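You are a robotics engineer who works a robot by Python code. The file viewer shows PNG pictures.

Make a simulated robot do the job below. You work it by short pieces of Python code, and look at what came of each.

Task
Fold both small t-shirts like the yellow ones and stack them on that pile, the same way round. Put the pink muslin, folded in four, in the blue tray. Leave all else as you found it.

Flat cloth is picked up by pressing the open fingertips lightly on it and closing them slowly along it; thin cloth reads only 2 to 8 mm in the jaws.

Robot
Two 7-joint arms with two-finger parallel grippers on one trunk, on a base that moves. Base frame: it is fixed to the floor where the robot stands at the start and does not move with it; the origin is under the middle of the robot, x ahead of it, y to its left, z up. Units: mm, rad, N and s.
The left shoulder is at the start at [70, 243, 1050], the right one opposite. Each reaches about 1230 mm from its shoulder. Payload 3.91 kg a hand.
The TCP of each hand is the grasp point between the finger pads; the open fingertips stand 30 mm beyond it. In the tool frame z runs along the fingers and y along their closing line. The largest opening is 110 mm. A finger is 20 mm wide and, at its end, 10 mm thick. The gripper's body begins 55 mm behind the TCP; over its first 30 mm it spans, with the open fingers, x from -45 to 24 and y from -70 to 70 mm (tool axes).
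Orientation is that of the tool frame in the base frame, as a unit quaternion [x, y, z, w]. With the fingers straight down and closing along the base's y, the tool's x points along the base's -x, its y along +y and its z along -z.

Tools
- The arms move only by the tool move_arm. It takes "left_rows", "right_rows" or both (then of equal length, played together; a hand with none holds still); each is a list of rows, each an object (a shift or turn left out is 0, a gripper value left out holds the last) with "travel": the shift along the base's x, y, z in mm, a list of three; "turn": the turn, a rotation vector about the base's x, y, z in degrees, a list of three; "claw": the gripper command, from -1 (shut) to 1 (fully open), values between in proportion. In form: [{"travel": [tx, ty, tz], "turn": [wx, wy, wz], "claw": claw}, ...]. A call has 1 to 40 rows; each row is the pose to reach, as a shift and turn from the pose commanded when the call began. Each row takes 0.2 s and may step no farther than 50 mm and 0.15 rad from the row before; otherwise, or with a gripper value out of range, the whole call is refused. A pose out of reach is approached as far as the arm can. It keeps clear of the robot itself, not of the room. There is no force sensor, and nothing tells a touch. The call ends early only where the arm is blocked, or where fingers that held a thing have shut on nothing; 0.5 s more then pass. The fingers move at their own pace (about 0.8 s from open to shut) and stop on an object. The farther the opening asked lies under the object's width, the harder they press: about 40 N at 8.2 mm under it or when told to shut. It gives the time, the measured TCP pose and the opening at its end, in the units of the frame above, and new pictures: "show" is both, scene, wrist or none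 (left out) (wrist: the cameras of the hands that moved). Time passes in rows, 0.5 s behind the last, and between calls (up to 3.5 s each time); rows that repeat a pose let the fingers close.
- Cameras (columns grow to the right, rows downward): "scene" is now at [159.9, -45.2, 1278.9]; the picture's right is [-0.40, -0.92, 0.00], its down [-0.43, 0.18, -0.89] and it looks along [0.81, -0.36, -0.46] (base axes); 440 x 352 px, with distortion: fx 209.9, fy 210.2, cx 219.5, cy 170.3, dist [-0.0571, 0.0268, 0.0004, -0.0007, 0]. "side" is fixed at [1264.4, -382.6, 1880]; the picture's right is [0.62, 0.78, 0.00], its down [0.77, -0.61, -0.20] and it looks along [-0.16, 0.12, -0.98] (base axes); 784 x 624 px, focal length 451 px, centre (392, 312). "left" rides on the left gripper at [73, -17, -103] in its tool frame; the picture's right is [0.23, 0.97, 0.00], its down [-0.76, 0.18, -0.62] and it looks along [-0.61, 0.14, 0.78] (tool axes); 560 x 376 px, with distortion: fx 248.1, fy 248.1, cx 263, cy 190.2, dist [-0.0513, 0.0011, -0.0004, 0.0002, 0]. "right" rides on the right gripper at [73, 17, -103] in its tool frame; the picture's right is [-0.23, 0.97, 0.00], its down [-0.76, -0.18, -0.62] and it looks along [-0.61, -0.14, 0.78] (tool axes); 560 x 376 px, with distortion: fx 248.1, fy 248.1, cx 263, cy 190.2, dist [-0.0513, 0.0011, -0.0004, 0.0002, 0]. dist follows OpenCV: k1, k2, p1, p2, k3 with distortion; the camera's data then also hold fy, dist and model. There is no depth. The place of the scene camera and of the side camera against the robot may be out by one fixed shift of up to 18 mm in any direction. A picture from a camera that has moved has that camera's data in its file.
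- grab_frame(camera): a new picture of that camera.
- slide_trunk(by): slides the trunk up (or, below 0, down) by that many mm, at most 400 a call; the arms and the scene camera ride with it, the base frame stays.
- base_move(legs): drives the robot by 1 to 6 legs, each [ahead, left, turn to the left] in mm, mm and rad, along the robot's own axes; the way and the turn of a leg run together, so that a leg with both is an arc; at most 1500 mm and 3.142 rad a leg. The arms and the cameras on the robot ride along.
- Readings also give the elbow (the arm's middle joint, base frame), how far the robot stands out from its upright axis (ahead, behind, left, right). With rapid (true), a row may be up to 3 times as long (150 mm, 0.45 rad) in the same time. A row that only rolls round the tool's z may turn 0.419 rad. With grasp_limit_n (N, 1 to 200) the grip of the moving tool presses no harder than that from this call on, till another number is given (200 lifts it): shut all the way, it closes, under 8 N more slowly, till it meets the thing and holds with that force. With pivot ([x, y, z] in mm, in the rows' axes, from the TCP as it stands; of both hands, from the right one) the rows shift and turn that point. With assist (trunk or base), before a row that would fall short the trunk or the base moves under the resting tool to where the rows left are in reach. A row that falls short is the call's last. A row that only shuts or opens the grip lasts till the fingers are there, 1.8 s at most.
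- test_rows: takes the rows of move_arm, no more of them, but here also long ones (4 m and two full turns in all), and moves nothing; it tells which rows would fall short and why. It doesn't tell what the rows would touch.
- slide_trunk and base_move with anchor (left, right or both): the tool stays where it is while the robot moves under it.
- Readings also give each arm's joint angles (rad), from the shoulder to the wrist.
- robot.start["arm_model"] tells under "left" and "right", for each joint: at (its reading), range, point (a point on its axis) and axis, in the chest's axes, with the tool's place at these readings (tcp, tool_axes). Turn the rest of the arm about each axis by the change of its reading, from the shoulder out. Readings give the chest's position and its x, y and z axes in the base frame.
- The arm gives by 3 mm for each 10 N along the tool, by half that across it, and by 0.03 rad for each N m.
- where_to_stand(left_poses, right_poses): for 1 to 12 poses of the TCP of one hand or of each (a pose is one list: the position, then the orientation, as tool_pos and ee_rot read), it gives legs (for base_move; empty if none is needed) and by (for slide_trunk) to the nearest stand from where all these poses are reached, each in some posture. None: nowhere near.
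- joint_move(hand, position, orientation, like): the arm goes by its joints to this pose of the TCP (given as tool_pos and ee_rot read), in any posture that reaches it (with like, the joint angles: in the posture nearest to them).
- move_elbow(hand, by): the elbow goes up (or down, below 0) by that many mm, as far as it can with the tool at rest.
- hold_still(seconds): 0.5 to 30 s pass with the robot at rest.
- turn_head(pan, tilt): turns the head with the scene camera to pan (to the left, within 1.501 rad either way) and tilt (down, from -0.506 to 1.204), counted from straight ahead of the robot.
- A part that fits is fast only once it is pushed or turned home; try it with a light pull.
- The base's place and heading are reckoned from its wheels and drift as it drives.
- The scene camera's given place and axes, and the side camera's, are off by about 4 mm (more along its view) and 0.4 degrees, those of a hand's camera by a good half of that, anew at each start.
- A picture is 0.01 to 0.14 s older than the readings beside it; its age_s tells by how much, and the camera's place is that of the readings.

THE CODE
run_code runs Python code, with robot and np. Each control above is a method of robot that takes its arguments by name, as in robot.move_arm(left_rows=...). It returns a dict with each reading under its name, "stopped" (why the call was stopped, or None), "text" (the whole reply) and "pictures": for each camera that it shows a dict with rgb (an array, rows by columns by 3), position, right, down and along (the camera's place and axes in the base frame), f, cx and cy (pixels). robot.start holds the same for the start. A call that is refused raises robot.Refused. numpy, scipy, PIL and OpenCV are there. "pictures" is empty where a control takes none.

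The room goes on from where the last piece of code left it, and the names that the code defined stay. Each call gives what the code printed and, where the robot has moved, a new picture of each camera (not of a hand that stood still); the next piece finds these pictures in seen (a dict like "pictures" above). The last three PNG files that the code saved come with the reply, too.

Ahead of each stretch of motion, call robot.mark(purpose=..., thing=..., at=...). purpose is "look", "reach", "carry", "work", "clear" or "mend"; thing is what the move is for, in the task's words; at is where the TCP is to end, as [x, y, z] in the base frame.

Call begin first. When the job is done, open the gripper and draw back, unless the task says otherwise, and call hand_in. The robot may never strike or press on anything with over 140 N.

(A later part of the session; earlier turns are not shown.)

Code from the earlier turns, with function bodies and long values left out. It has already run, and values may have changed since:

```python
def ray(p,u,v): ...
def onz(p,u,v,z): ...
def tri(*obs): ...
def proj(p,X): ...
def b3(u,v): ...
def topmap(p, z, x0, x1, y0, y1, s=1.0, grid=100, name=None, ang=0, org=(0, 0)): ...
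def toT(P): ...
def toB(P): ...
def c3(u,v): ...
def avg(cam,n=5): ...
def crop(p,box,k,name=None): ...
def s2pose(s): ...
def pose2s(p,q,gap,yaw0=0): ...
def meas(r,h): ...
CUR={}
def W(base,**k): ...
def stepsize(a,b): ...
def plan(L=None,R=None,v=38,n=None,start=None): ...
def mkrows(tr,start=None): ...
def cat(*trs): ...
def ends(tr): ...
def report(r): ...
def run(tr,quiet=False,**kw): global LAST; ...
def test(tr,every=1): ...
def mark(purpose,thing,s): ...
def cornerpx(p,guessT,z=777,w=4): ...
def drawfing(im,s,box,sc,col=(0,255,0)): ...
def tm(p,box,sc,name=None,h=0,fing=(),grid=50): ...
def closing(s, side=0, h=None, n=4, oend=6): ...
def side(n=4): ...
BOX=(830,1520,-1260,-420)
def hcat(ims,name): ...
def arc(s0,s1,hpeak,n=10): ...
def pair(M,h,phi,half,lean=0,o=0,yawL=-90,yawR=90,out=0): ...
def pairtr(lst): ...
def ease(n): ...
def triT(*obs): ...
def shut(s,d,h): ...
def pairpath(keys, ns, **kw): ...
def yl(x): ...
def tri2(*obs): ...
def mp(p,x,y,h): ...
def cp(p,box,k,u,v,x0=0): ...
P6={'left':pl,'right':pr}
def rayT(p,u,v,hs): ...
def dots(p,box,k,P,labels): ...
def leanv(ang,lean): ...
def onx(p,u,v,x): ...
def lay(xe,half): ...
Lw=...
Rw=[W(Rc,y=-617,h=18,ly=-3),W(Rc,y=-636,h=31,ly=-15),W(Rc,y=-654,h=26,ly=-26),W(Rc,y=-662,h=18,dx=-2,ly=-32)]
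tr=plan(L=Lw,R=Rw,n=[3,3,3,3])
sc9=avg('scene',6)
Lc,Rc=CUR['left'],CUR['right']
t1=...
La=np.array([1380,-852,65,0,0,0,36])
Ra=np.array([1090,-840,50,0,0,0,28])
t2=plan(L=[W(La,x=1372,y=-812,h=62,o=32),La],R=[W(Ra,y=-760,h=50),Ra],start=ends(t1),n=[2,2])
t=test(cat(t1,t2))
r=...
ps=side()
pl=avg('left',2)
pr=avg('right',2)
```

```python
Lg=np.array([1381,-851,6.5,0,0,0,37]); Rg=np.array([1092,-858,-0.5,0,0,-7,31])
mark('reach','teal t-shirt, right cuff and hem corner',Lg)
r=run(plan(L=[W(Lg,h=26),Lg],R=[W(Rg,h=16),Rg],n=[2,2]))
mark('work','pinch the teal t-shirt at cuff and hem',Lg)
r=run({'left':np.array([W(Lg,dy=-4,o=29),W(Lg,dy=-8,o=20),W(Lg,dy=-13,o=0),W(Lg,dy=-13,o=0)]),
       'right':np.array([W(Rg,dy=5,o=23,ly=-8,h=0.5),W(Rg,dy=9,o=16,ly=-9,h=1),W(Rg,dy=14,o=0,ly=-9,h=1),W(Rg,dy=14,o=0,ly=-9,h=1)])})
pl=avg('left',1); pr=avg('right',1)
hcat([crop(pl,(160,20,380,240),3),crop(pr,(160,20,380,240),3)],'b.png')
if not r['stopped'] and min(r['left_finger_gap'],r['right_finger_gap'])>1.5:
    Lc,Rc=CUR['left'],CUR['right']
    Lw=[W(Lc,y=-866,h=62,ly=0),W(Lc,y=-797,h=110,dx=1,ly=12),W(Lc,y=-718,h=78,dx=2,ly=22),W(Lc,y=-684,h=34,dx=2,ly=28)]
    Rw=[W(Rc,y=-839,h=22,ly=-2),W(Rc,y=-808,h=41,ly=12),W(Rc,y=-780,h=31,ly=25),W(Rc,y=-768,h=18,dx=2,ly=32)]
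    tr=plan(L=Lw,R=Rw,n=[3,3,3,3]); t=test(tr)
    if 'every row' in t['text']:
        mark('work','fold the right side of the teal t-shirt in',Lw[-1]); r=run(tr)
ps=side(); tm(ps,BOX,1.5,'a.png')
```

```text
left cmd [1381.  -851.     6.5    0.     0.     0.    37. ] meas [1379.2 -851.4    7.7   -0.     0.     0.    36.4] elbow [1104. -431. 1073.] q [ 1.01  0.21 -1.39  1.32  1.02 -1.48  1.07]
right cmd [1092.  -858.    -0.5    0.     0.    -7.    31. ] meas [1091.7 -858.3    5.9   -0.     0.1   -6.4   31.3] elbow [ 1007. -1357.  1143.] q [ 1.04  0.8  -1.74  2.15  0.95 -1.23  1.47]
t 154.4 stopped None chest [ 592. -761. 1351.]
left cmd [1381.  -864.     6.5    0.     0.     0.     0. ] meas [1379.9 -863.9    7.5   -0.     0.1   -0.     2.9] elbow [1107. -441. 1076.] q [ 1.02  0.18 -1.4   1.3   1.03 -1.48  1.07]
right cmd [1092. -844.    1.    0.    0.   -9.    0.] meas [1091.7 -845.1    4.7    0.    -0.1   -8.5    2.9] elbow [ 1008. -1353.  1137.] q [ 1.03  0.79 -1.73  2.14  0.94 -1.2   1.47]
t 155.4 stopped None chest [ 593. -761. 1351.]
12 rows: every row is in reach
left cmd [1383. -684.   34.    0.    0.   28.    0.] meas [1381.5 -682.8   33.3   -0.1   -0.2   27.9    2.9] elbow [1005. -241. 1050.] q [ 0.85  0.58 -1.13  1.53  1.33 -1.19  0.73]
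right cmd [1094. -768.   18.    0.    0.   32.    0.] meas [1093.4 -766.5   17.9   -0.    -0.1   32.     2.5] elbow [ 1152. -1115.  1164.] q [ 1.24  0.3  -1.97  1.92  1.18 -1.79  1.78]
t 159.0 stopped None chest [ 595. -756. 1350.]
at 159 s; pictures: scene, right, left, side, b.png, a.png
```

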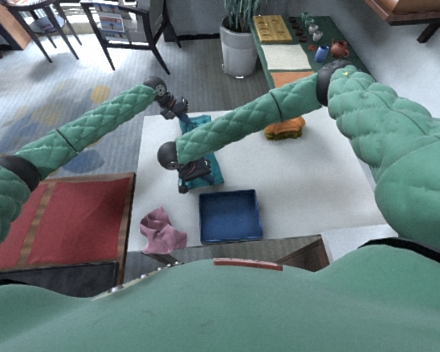

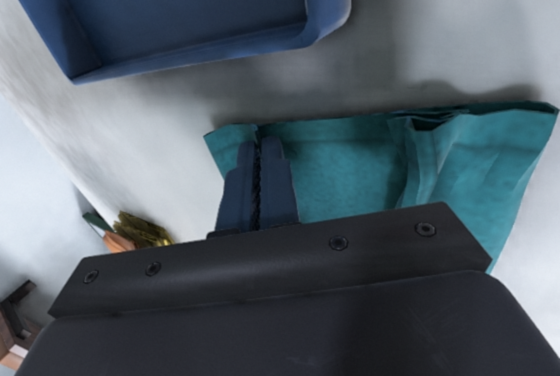

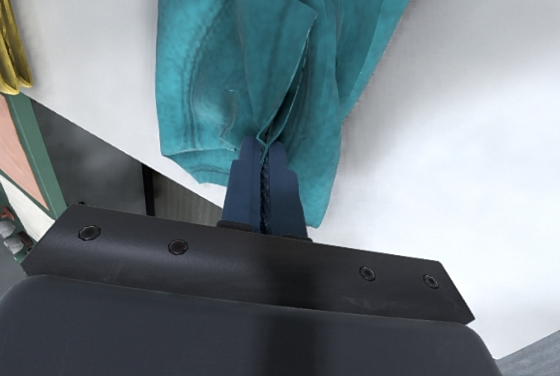

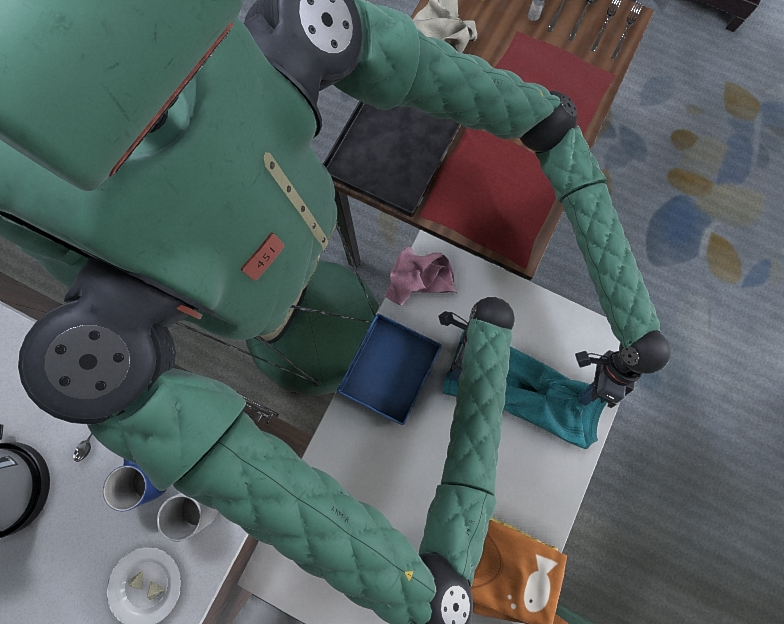

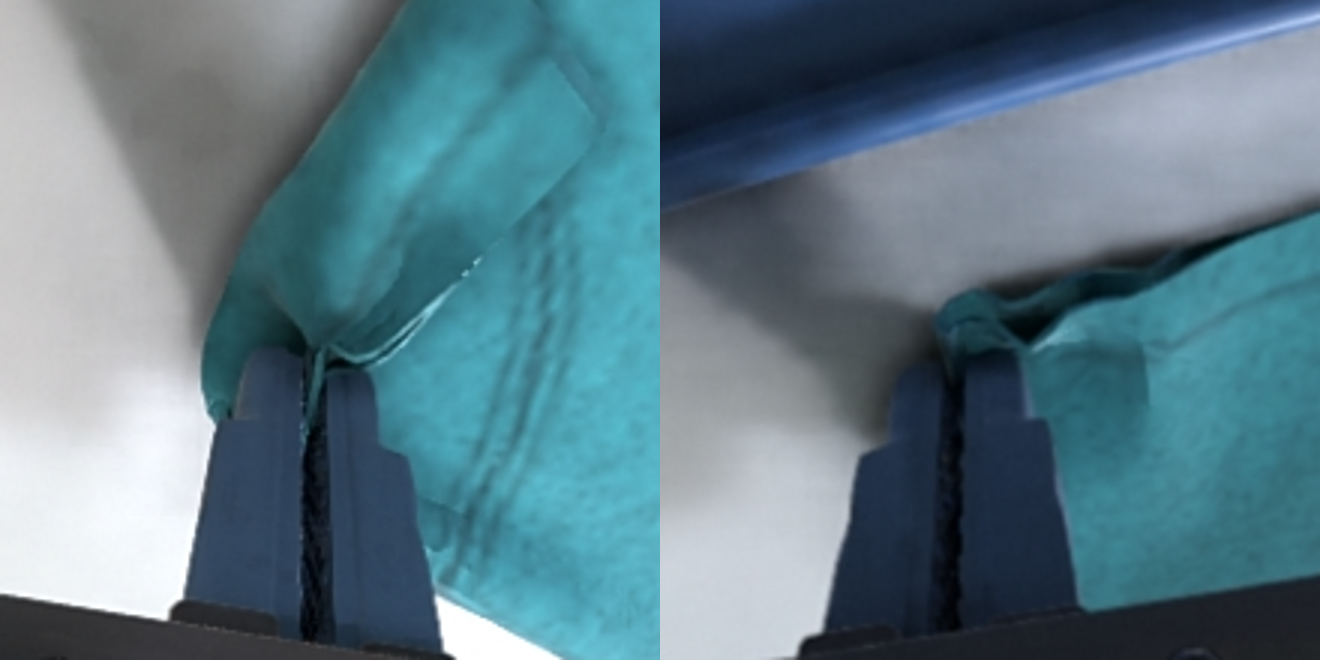

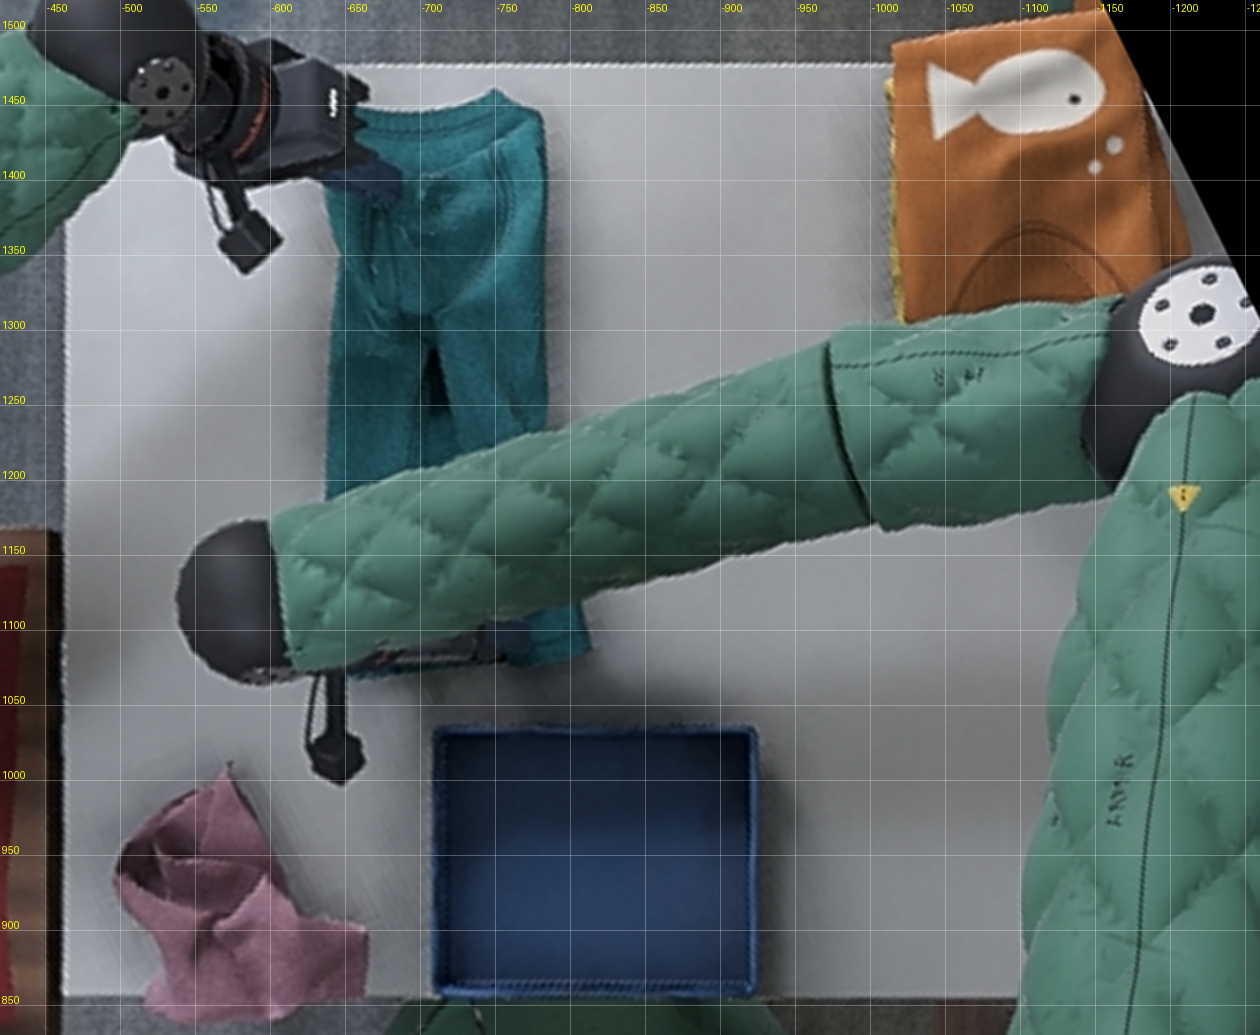

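```python
Lc,Rc=CUR['left'],CUR['right']
tr=plan(L=[W(Lc,y=-725,h=72,ly=22),W(Lc,y=-768,h=92,ly=16),W(Lc,y=-735,h=66,ly=22),W(Lc,y=-707,h=34)],R=[W(Rc,y=-770,h=22),W(Rc,y=-768,h=25),W(Rc,y=-762,h=22),W(Rc,y=-756,h=18)],n=[2,2,2,2])
mark('work','even out the right fold of the teal t-shirt',tr['left'][-1]); r=run(tr)
ps=side(); tm(ps,(1020,1500,-900,-540),2.2,'a.png',h=10,grid=20)
```

```text
left cmd [1383. -707.   34.    0.    0.   28.    0.] meas [1381.6 -706.3   33.4    0.2   -0.2   27.8    2.9] elbow [1012. -258. 1045.] q [ 0.84  0.54 -1.13  1.52  1.3  -1.19  0.76]
right cmd [1094. -756.   18.    0.    0.   32.    0.] meas [1093.  -756.    18.5   -0.    -0.1   32.     2.5] elbow [ 1162. -1095.  1183.] q [ 1.28  0.26 -2.01  1.9   1.22 -1.75  1.81]
t 161.7 stopped None chest [ 595. -756. 1352.]
at 162 s; pictures: scene, right, left, side, a.png
```

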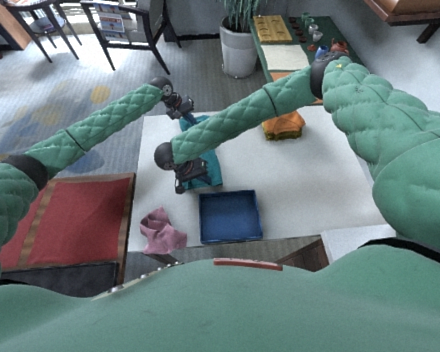

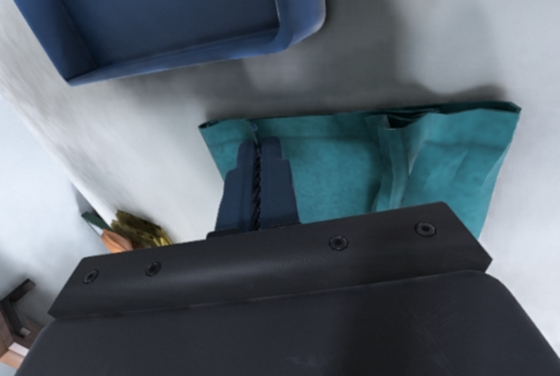

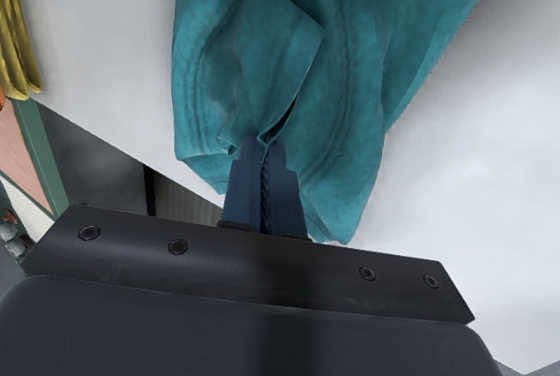

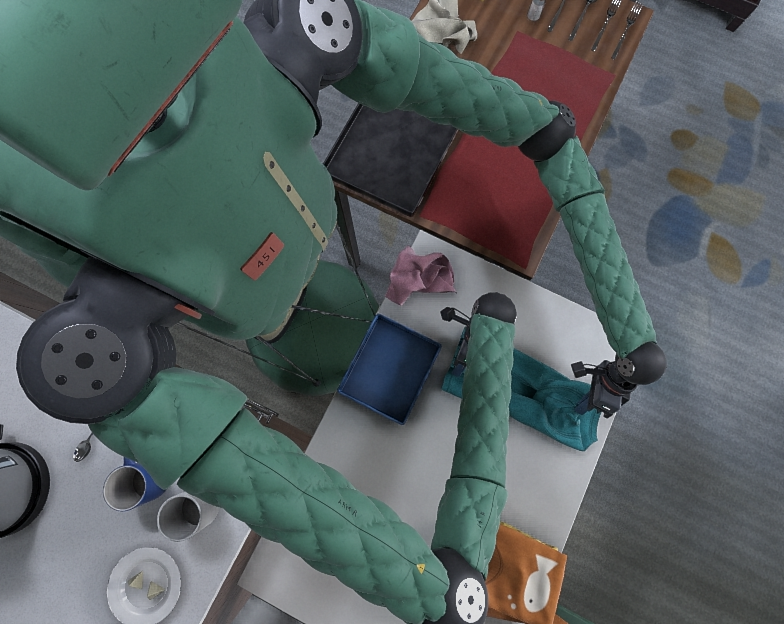

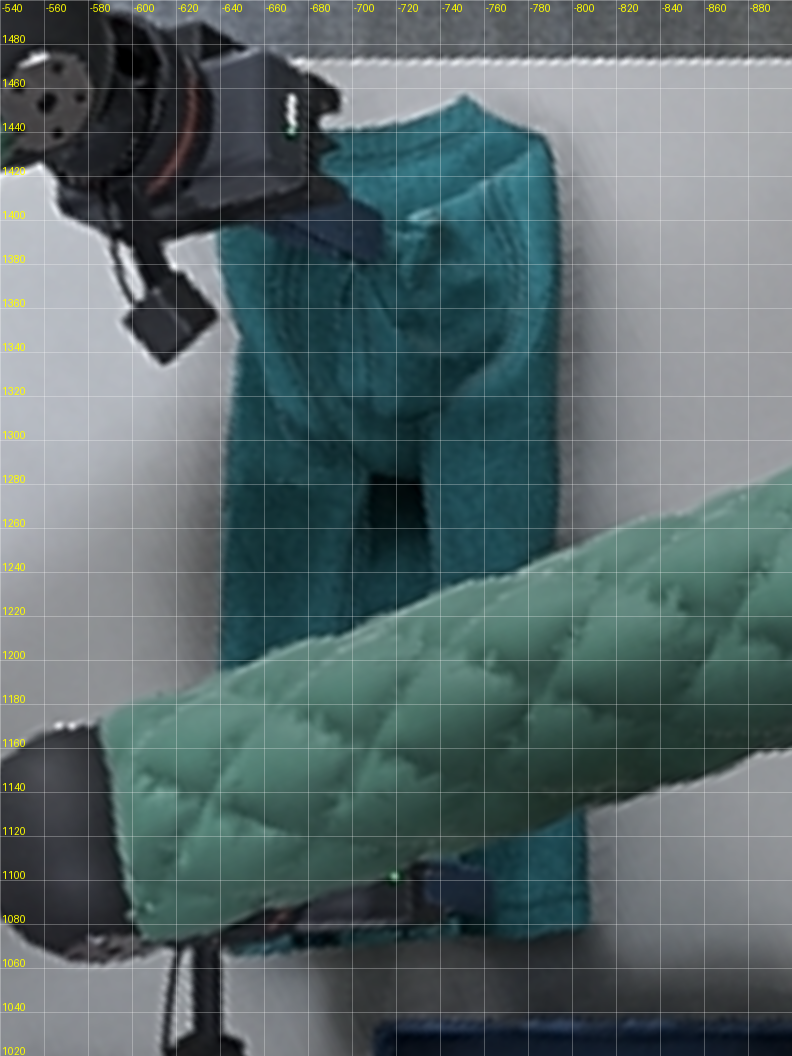

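```python
Lc,Rc=CUR['left'],CUR['right']
t1=plan(L=[W(Lc,dy=12,o=28,ly=16,h=35),W(Lc,dy=44,o=28,ly=2,h=33)],R=[W(Rc,dy=11,o=26,ly=18,h=21),W(Rc,dy=36,o=26,ly=2,h=19)],n=[3,3])
La=np.array([1084,-660,52,-90,-4,0,32]); Ra=np.array([1089,-787,52,90,-4,0,32])
t2=plan(L=[[1378,-645,80,-12,0,0,30],[1200,-620,90,-72,0,0,32],La],R=[[1094,-722,55,12,0,0,28],[1090,-790,70,72,0,0,32],Ra],start=ends(t1),v=42)
t=test(cat(t1,t2))
if 'every row' in t['text']:
    mark('clear','teal t-shirt, right side',t1['left'][-1]); run(t1,quiet=True)
    mark('reach','teal t-shirt, hem corners',Ra); r=run(t2)
    ps=side(); tm(ps,(1020,1500,-900,-540),2.2,'a.png',h=10,grid=20)
    hcat([tm(avg('left',2),(1020,1280,-860,-580),2.5,fing=[meas(r,'left')],grid=20,h=7),tm(avg('right',2),(1020,1280,-860,-580),2.5,fing=[meas(r,'right')],grid=20,h=7)],'b.png')
```

```text
21 rows: every row is in reach
left cmd [1084. -660.   52.  -90.   -4.    0.   32.] meas [1082.5 -660.5   51.6  -89.9   -4.1   -0.    31.3] elbow [ 992. -169. 1116.] q [ 0.98  0.74 -1.62  2.22  0.87 -1.48 -0.06]
right cmd [1089. -787.   52.   90.   -4.    0.   32.] meas [1088.5 -787.4   52.2   90.2   -3.9   -0.3   32. ] elbow [ 1143. -1229.  1281.] q [ 1.46  0.51 -2.14  2.18  1.02 -1.14  0.28]
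t 167.0 stopped None chest [ 593. -758. 1352.]
at 167 s; pictures: scene, right, left, side, a.png, b.png
```

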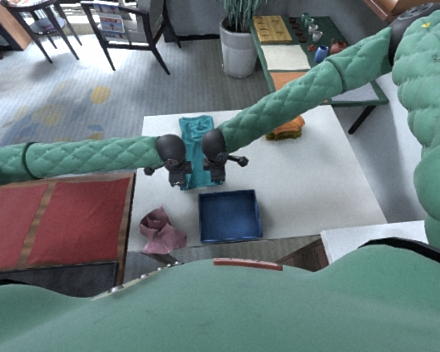

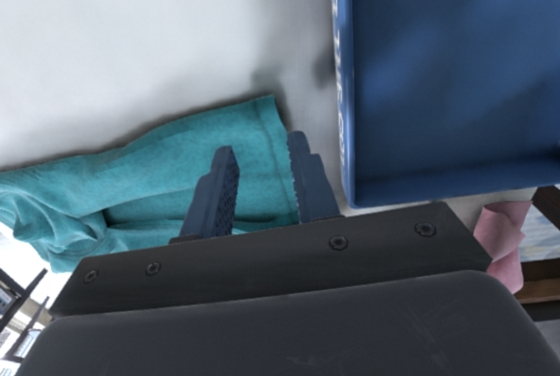

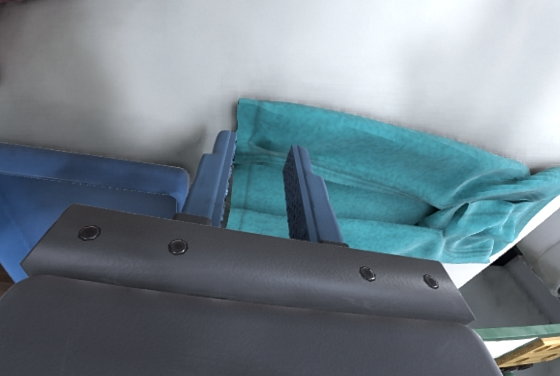

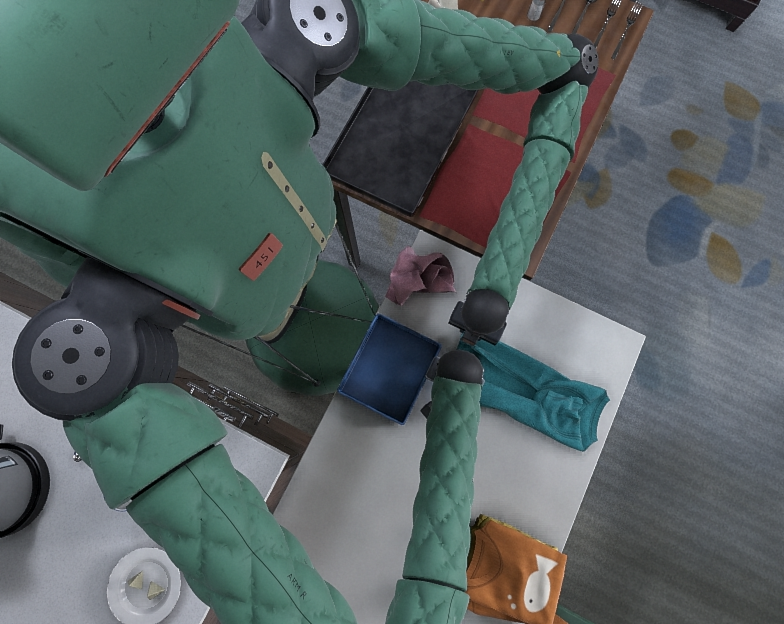

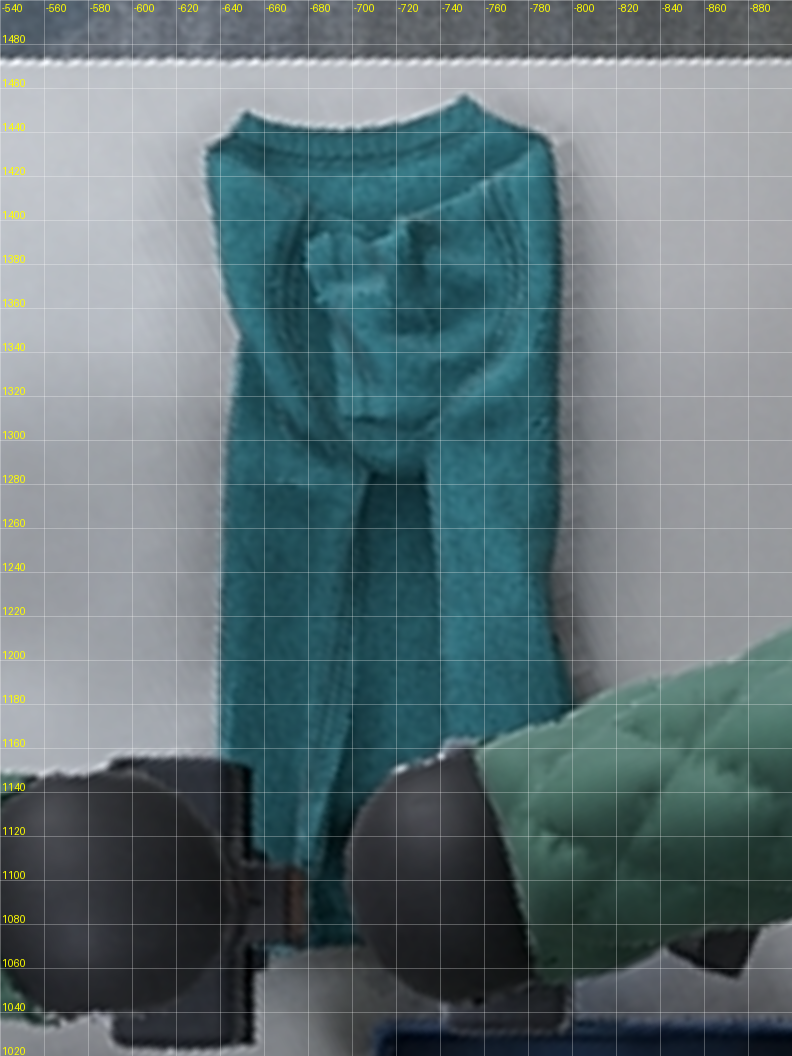

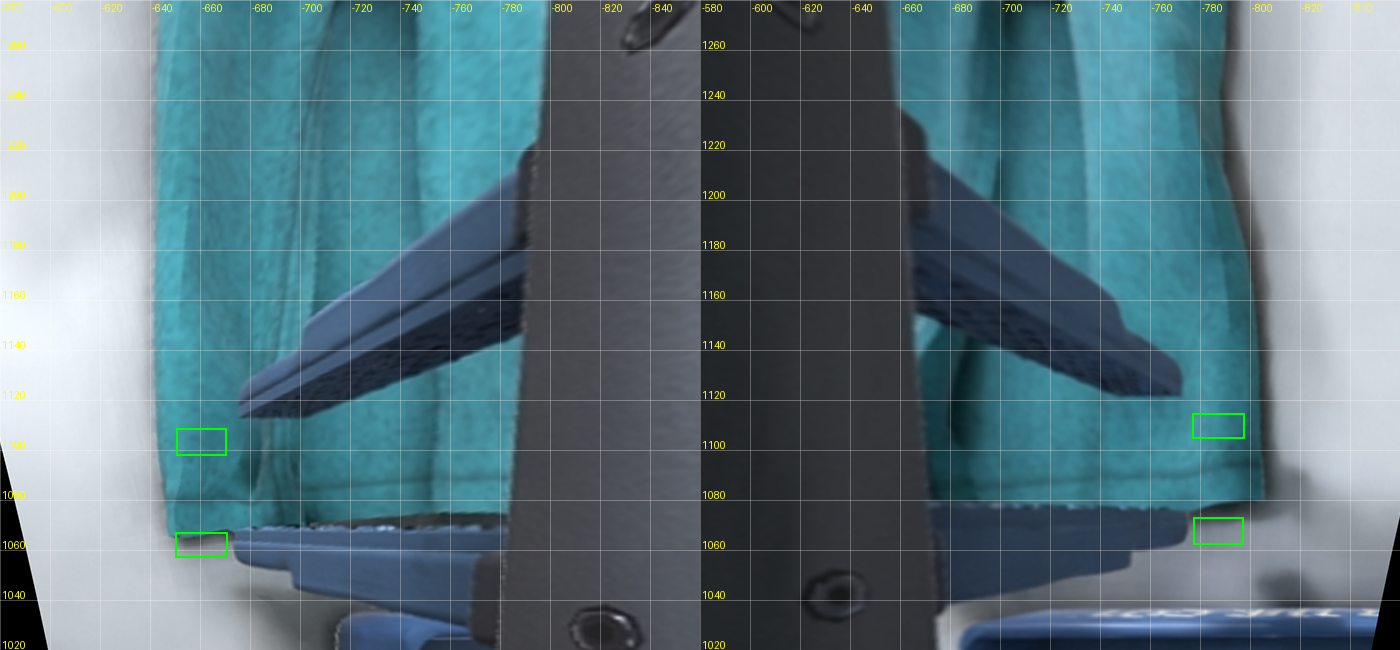

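```python
Lg=np.array([1077,-664,1.5,-90,-8,0,31]); Rg=np.array([1089,-786,1.5,90,-8,0,31])
mark('reach','teal t-shirt, hem corners',Rg)
r=run(plan(L=[W(Lg,h=18),Lg],R=[W(Rg,h=18),Rg],n=[2,2]))
def shut2(s,d,h,**k):
    return np.array([W(s,dx=d[0]*.35,dy=d[1]*.35,o=s[6]-8,h=h,**k),W(s,dx=d[0]*.65,dy=d[1]*.65,o=max(s[6]-15,16),h=h,**k),W(s,dx=d[0],dy=d[1],o=0,h=h,**k),W(s,dx=d[0],dy=d[1],o=0,h=h,**k)])
mark('work','pinch the hem corners of the teal t-shirt',Rg)
r=run({'left':shut2(Lg,(13,0),3,lx=-10),'right':shut2(Rg,(13,0),3,lx=-10)})
pl=avg('left',1); pr=avg('right',1)
hcat([crop(pl,(160,20,380,240),3),crop(pr,(160,20,380,240),3)],'b.png')
if not r['stopped'] and min(r['left_finger_gap'],r['right_finger_gap'])>1.5:
    Le=W(CUR['left'],x=1428,y=-651,h=36,lx=28); Re=W(CUR['right'],x=1436,y=-773,h=36,lx=28)
    tr={'left':arc(W(CUR['left'],h=7),Le,145,15),'right':arc(W(CUR['right'],h=7),Re,145,15)}
    t=test(tr)
    if 'every row' in t['text']:
        mark('work','fold the teal t-shirt in half',Re); r=run(tr)
ps=side(); tm(ps,(1140,1520,-900,-540),2.5,'a.png',h=20,grid=20)
```

```text
left cmd [1077.  -664.     1.5  -90.    -8.     0.    31. ] meas [1075.  -663.9    6.6  -89.9   -7.6   -0.1   31.3] elbow [ 983. -176. 1095.] q [ 0.94  0.73 -1.68  2.19  0.73 -1.44 -0.04]
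right cmd [1089.  -786.     1.5   90.    -8.     0.    31. ] meas [1087.7 -786.5    6.4   90.2   -7.5    0.1   30.6] elbow [ 1143. -1215.  1248.] q [ 1.4   0.48 -2.18  2.14  0.88 -1.14  0.34]
t 168.4 stopped None chest [ 591. -758. 1351.]
left cmd [1090. -664.    3.  -90.  -10.    0.    0.] meas [1088.3 -664.3    6.6  -90.1  -10.2    0.2    4. ] elbow [ 983. -175. 1095.] q [ 0.94  0.73 -1.67  2.18  0.69 -1.42 -0.04]
right cmd [1102. -786.    3.   90.  -10.    0.    0.] meas [1101.1 -785.6    6.4   90.    -9.9   -0.2    3.2] elbow [ 1142. -1216.  1248.] q [ 1.4   0.48 -2.18  2.13  0.84 -1.15  0.36]
t 170.2 stopped None chest [ 591. -758. 1351.]
15 rows: every row is in reach
left cmd [1428. -651.   36.  -90.   28.    0.    0.] meas [1426.4 -651.1   34.8  -90.    27.7    0.2    3.6] elbow [1124. -364. 1143.] q [ 1.15  0.33 -1.47  1.04  1.55 -1.7  -0.88]
right cmd [1436. -773.   36.   90.   28.    0.    0.] meas [1435.3 -773.5   35.7   89.9   27.9   -0.3    3.2] elbow [ 1180. -1072.  1229.] q [ 1.36  0.22 -1.92  0.96  1.96 -1.48 -0.87]
t 173.6 stopped None chest [ 599. -758. 1351.]
at 174 s; pictures: scene, right, left, side, b.png, a.png
```

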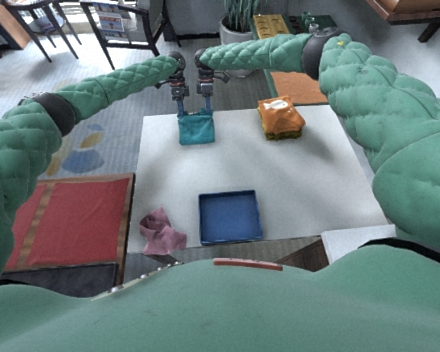

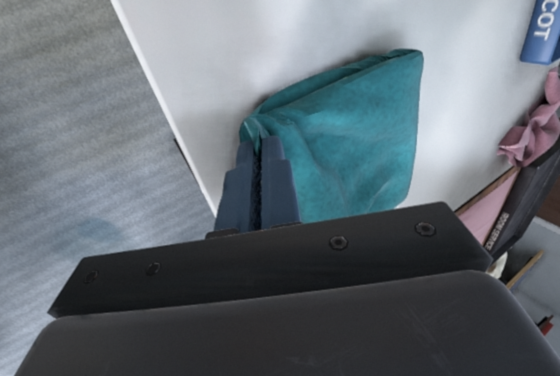

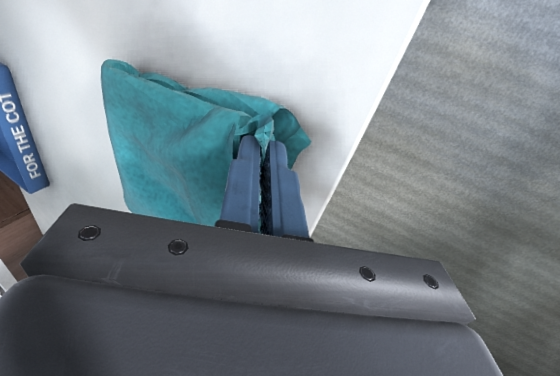

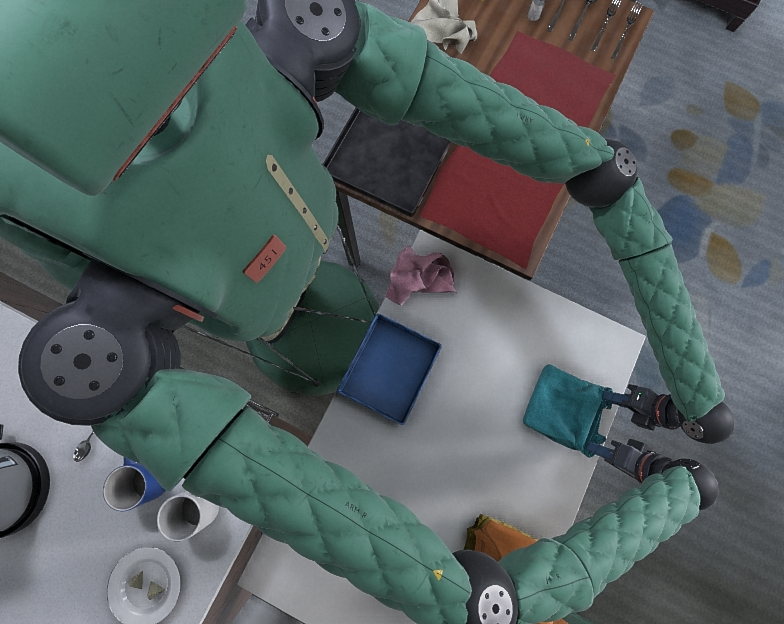

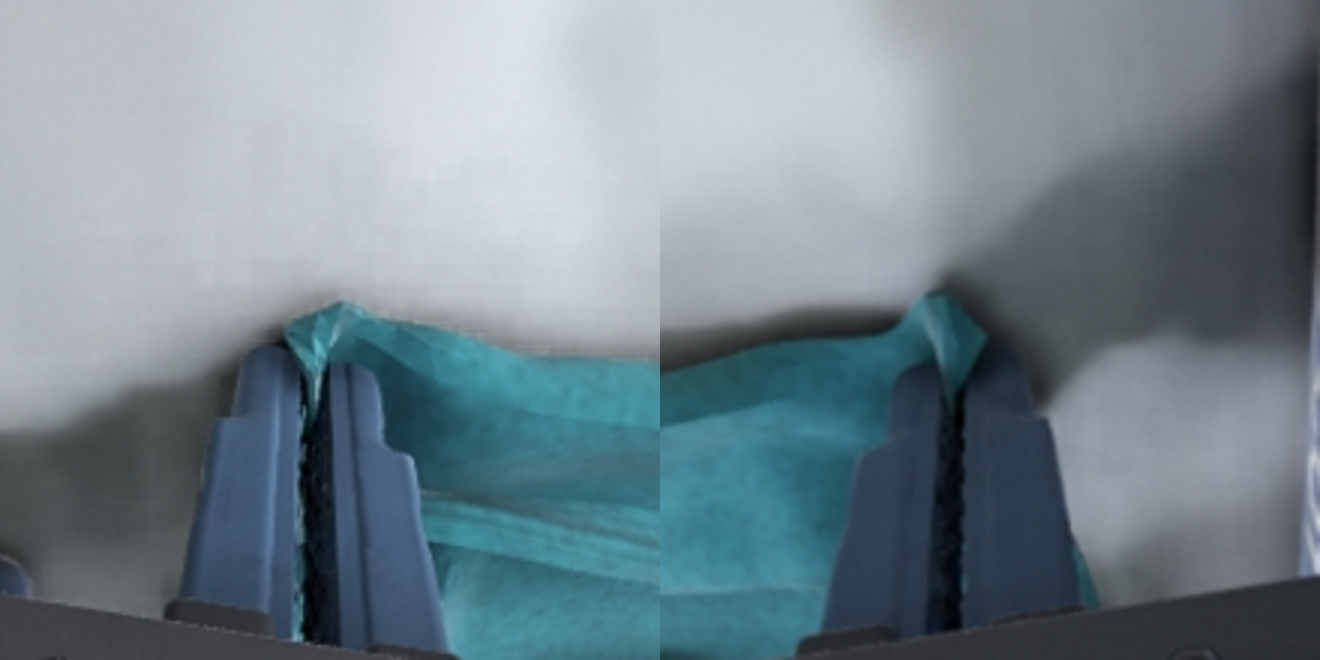

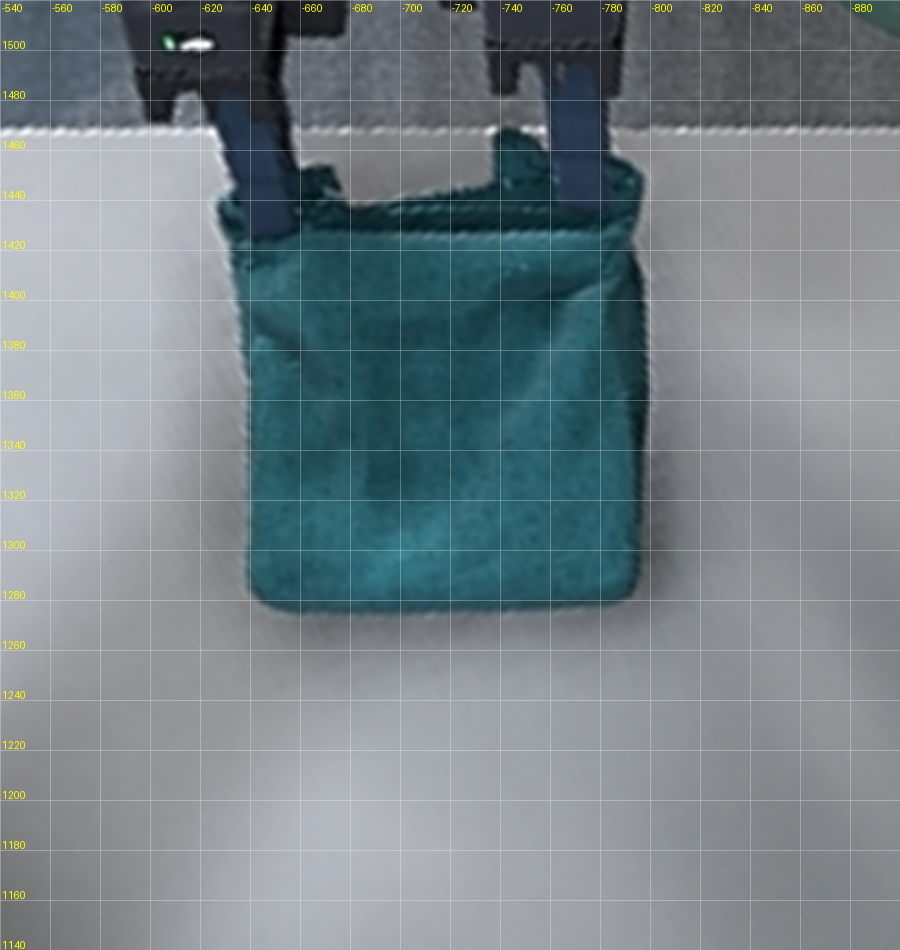

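```python
Lc,Rc=CUR['left'],CUR['right']
t1=plan(L=[W(Lc,dx=10,o=26,lx=16,h=37),W(Lc,dx=34,o=26,lx=3,h=40)],R=[W(Rc,dx=10,o=26,lx=16,h=37),W(Rc,dx=34,o=26,lx=3,h=40)],n=[3,2])
La=np.array([1290,-659,65,-90,-8,0,38]); Ra=np.array([1292,-777,65,90,-8,0,38])
t2=plan(L=[W(La,x=1440,y=-653,h=88,o=30,lx=0),La],R=[W(Ra,x=1446,y=-774,h=88,o=30,lx=0),Ra],start=ends(t1),v=42)
mark('clear','teal t-shirt, hem',t1['right'][-1]); run(t1,quiet=True)
mark('reach','teal t-shirt, corners of the fold',Ra); r=run(t2)
pl=avg('left',2); pr=avg('right',2); ps=side()
hcat([tm(pl,(1230,1490,-860,-580),2.5,fing=[meas(r,'left')],grid=20,h=18),tm(pr,(1230,1490,-860,-580),2.5,fing=[meas(r,'right')],grid=20,h=18)],'b.png')
hcat([tm(ps,(1220,1530,-1240,-970),2.5,h=65,grid=20),crop(avg('scene'),(245,80,320,150),9)],'a.png')
```

```text
left cmd [1290. -659.   65.  -90.   -8.    0.   38.] meas [1288.3 -659.    63.8  -89.9   -8.1    0.1   39.2] elbow [1048. -208. 1156.] q [ 1.12  0.65 -1.57  1.87  1.   -1.37 -0.32]
right cmd [1292. -777.   65.   90.   -8.    0.   38.] meas [1291.3 -777.2   64.8   89.7   -7.9   -0.1   36.4] elbow [ 1161. -1196.  1330.] q [ 1.57  0.45 -2.13  1.83  1.23 -1.02 -0.03]
t 177.9 stopped None chest [ 596. -758. 1352.]
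at 178 s; pictures: scene, right, left, side, b.png, a.png
```

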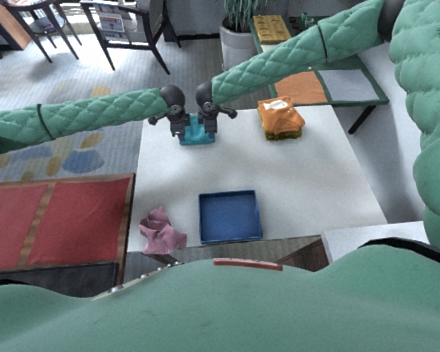

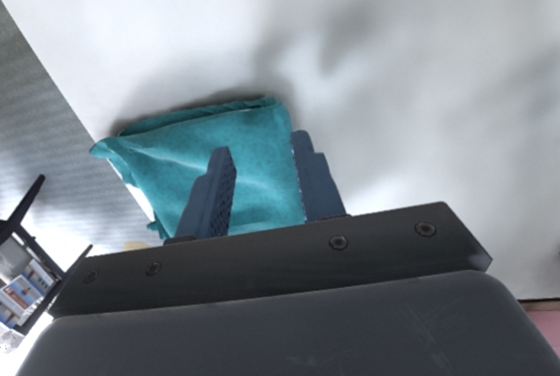

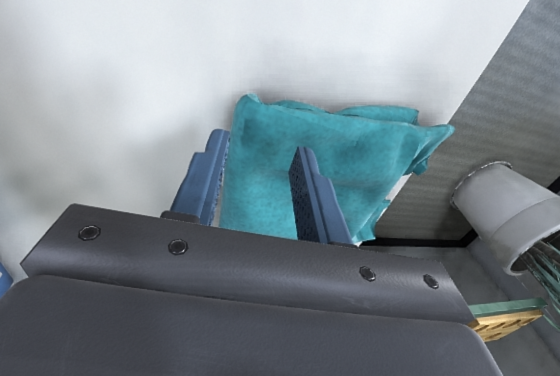

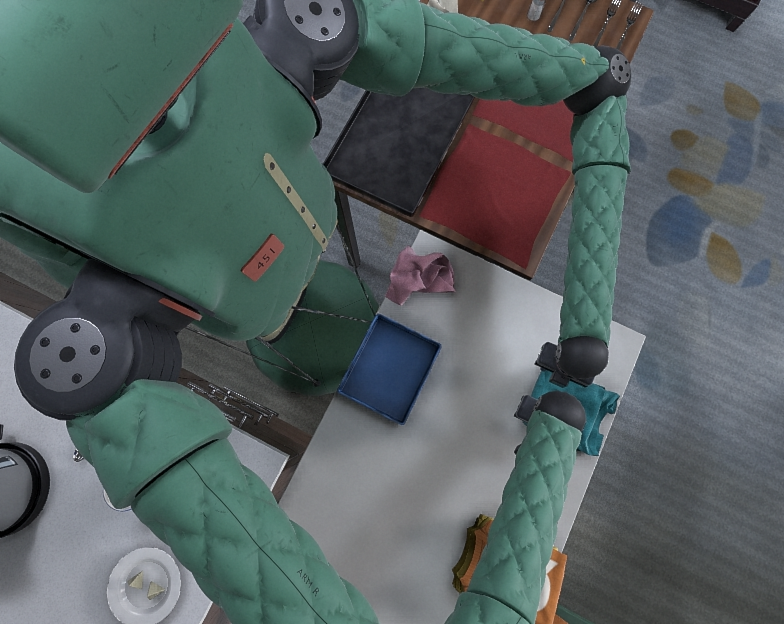

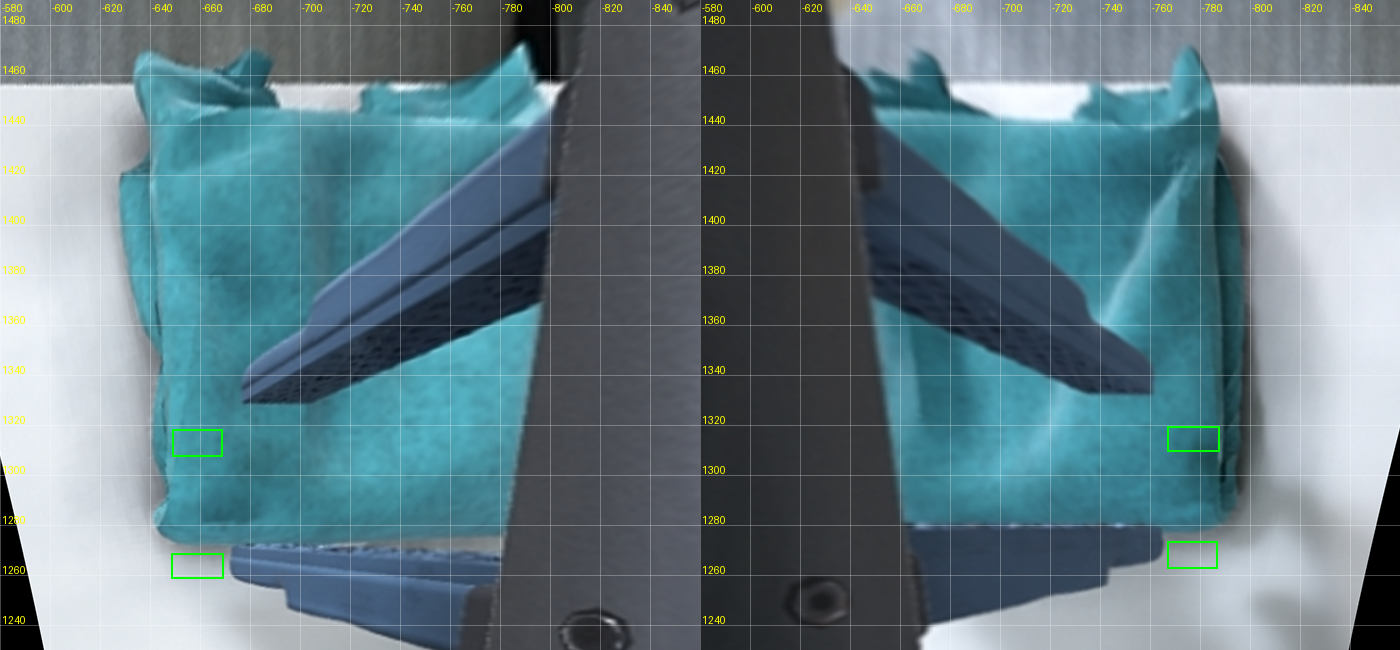

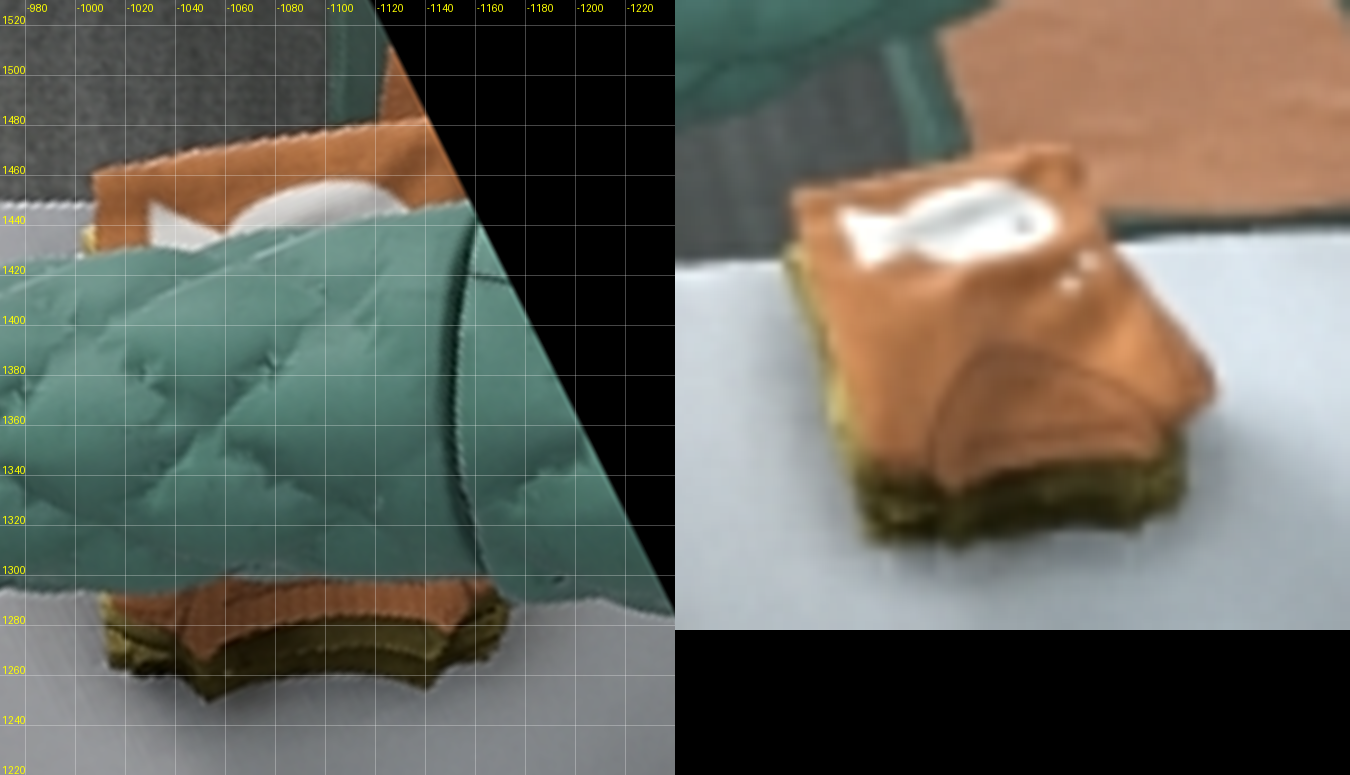

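```python
p6=P6['right']
print('eye',tri2((p6,87.7,160.7),mp(ps,1433,-1125,50)))
print('bubble',tri2((p6,94.7,137.7),mp(ps,1404,-1150,50)))
print('bubble2',tri2((p6,112,143.7),mp(ps,1390,-1138,50)))
print('tail',tri2((p6,143,212),mp(ps,1407,-1036,50)))
print('collar tip R',tri2((p6,194.7,98.7),mp(ps,1278,-1148,65)))
print('far left corner',tri2((p6,117,228),mp(ps,1461,-1008,65)))
Lg=np.array([1288,-660,6,-90,-12,0,36]); Rg=np.array([1293,-776,6,90,-12,0,36])
tr=plan(L=[W(Lg,h=32,lx=-10),Lg],R=[W(Rg,h=32,lx=-10),Rg],n=[2,2]); t=test(tr)
if 'every row' in t['text']:
    mark('reach','teal t-shirt, corners of the fold',Rg); r=run(tr)
    mark('work','pinch the fold of the teal t-shirt',Rg)
    r=run({'left':shut(Lg,(11,0),8),'right':shut(Rg,(11,0),8)})
pr=avg('right',2); pl=avg('left',2)
hcat([crop(pl,(180,20,460,240),3),crop(pr,(60,20,340,240),3)],'b.png')
```

```text
eye (array([ 1421.9, -1118.7,    72.6]), [1.8, 1.8])
bubble (array([ 1392.5, -1142.6,    75.9]), [1.5, 1.5])
bubble2 (array([ 1379.5, -1131.4,    74.6]), [1.3, 1.3])
tail (array([ 1397.9, -1032.8,    73.4]), [0.2, 0.2])
collar tip R (array([ 1280.1, -1149.8,    58. ]), [0.2, 0.2])
far left corner (array([ 1459.3, -1007.3,    66.9]), [0.9, 0.9])
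4 rows: every row is in reach
left cmd [1288. -660.    6.  -90.  -12.    0.   36.] meas [1285.1 -659.7    9.1  -90.   -11.8    0.2   36.4] elbow [1040. -215. 1131.] q [ 1.07  0.64 -1.61  1.83  0.87 -1.29 -0.29]
right cmd [1293. -776.    6.   90.  -12.    0.   36.] meas [1291.2 -776.4    9.    89.8  -12.2    0.1   36.4] elbow [ 1164. -1182.  1293.] q [ 1.49  0.42 -2.17  1.78  1.07 -0.98  0.06]
t 179.2 stopped None chest [ 593. -758. 1352.]
left cmd [1299. -660.    8.  -90.  -12.    0.    0.] meas [1296.4 -660.1   11.9  -90.   -12.4    0.4    6.5] elbow [1042. -217. 1133.] q [ 1.07  0.63 -1.6   1.81  0.88 -1.28 -0.3 ]
right cmd [1304. -776.    8.   90.  -12.    0.    0.] meas [1301.3 -776.1   10.    89.8  -12.1    0.1    6.8] elbow [ 1164. -1181.  1293.] q [ 1.49  0.42 -2.16  1.76  1.09 -0.97  0.04]
t 180.0 stopped None chest [ 593. -758. 1352.]
at 180 s; pictures: scene, right, left, side, b.png
```

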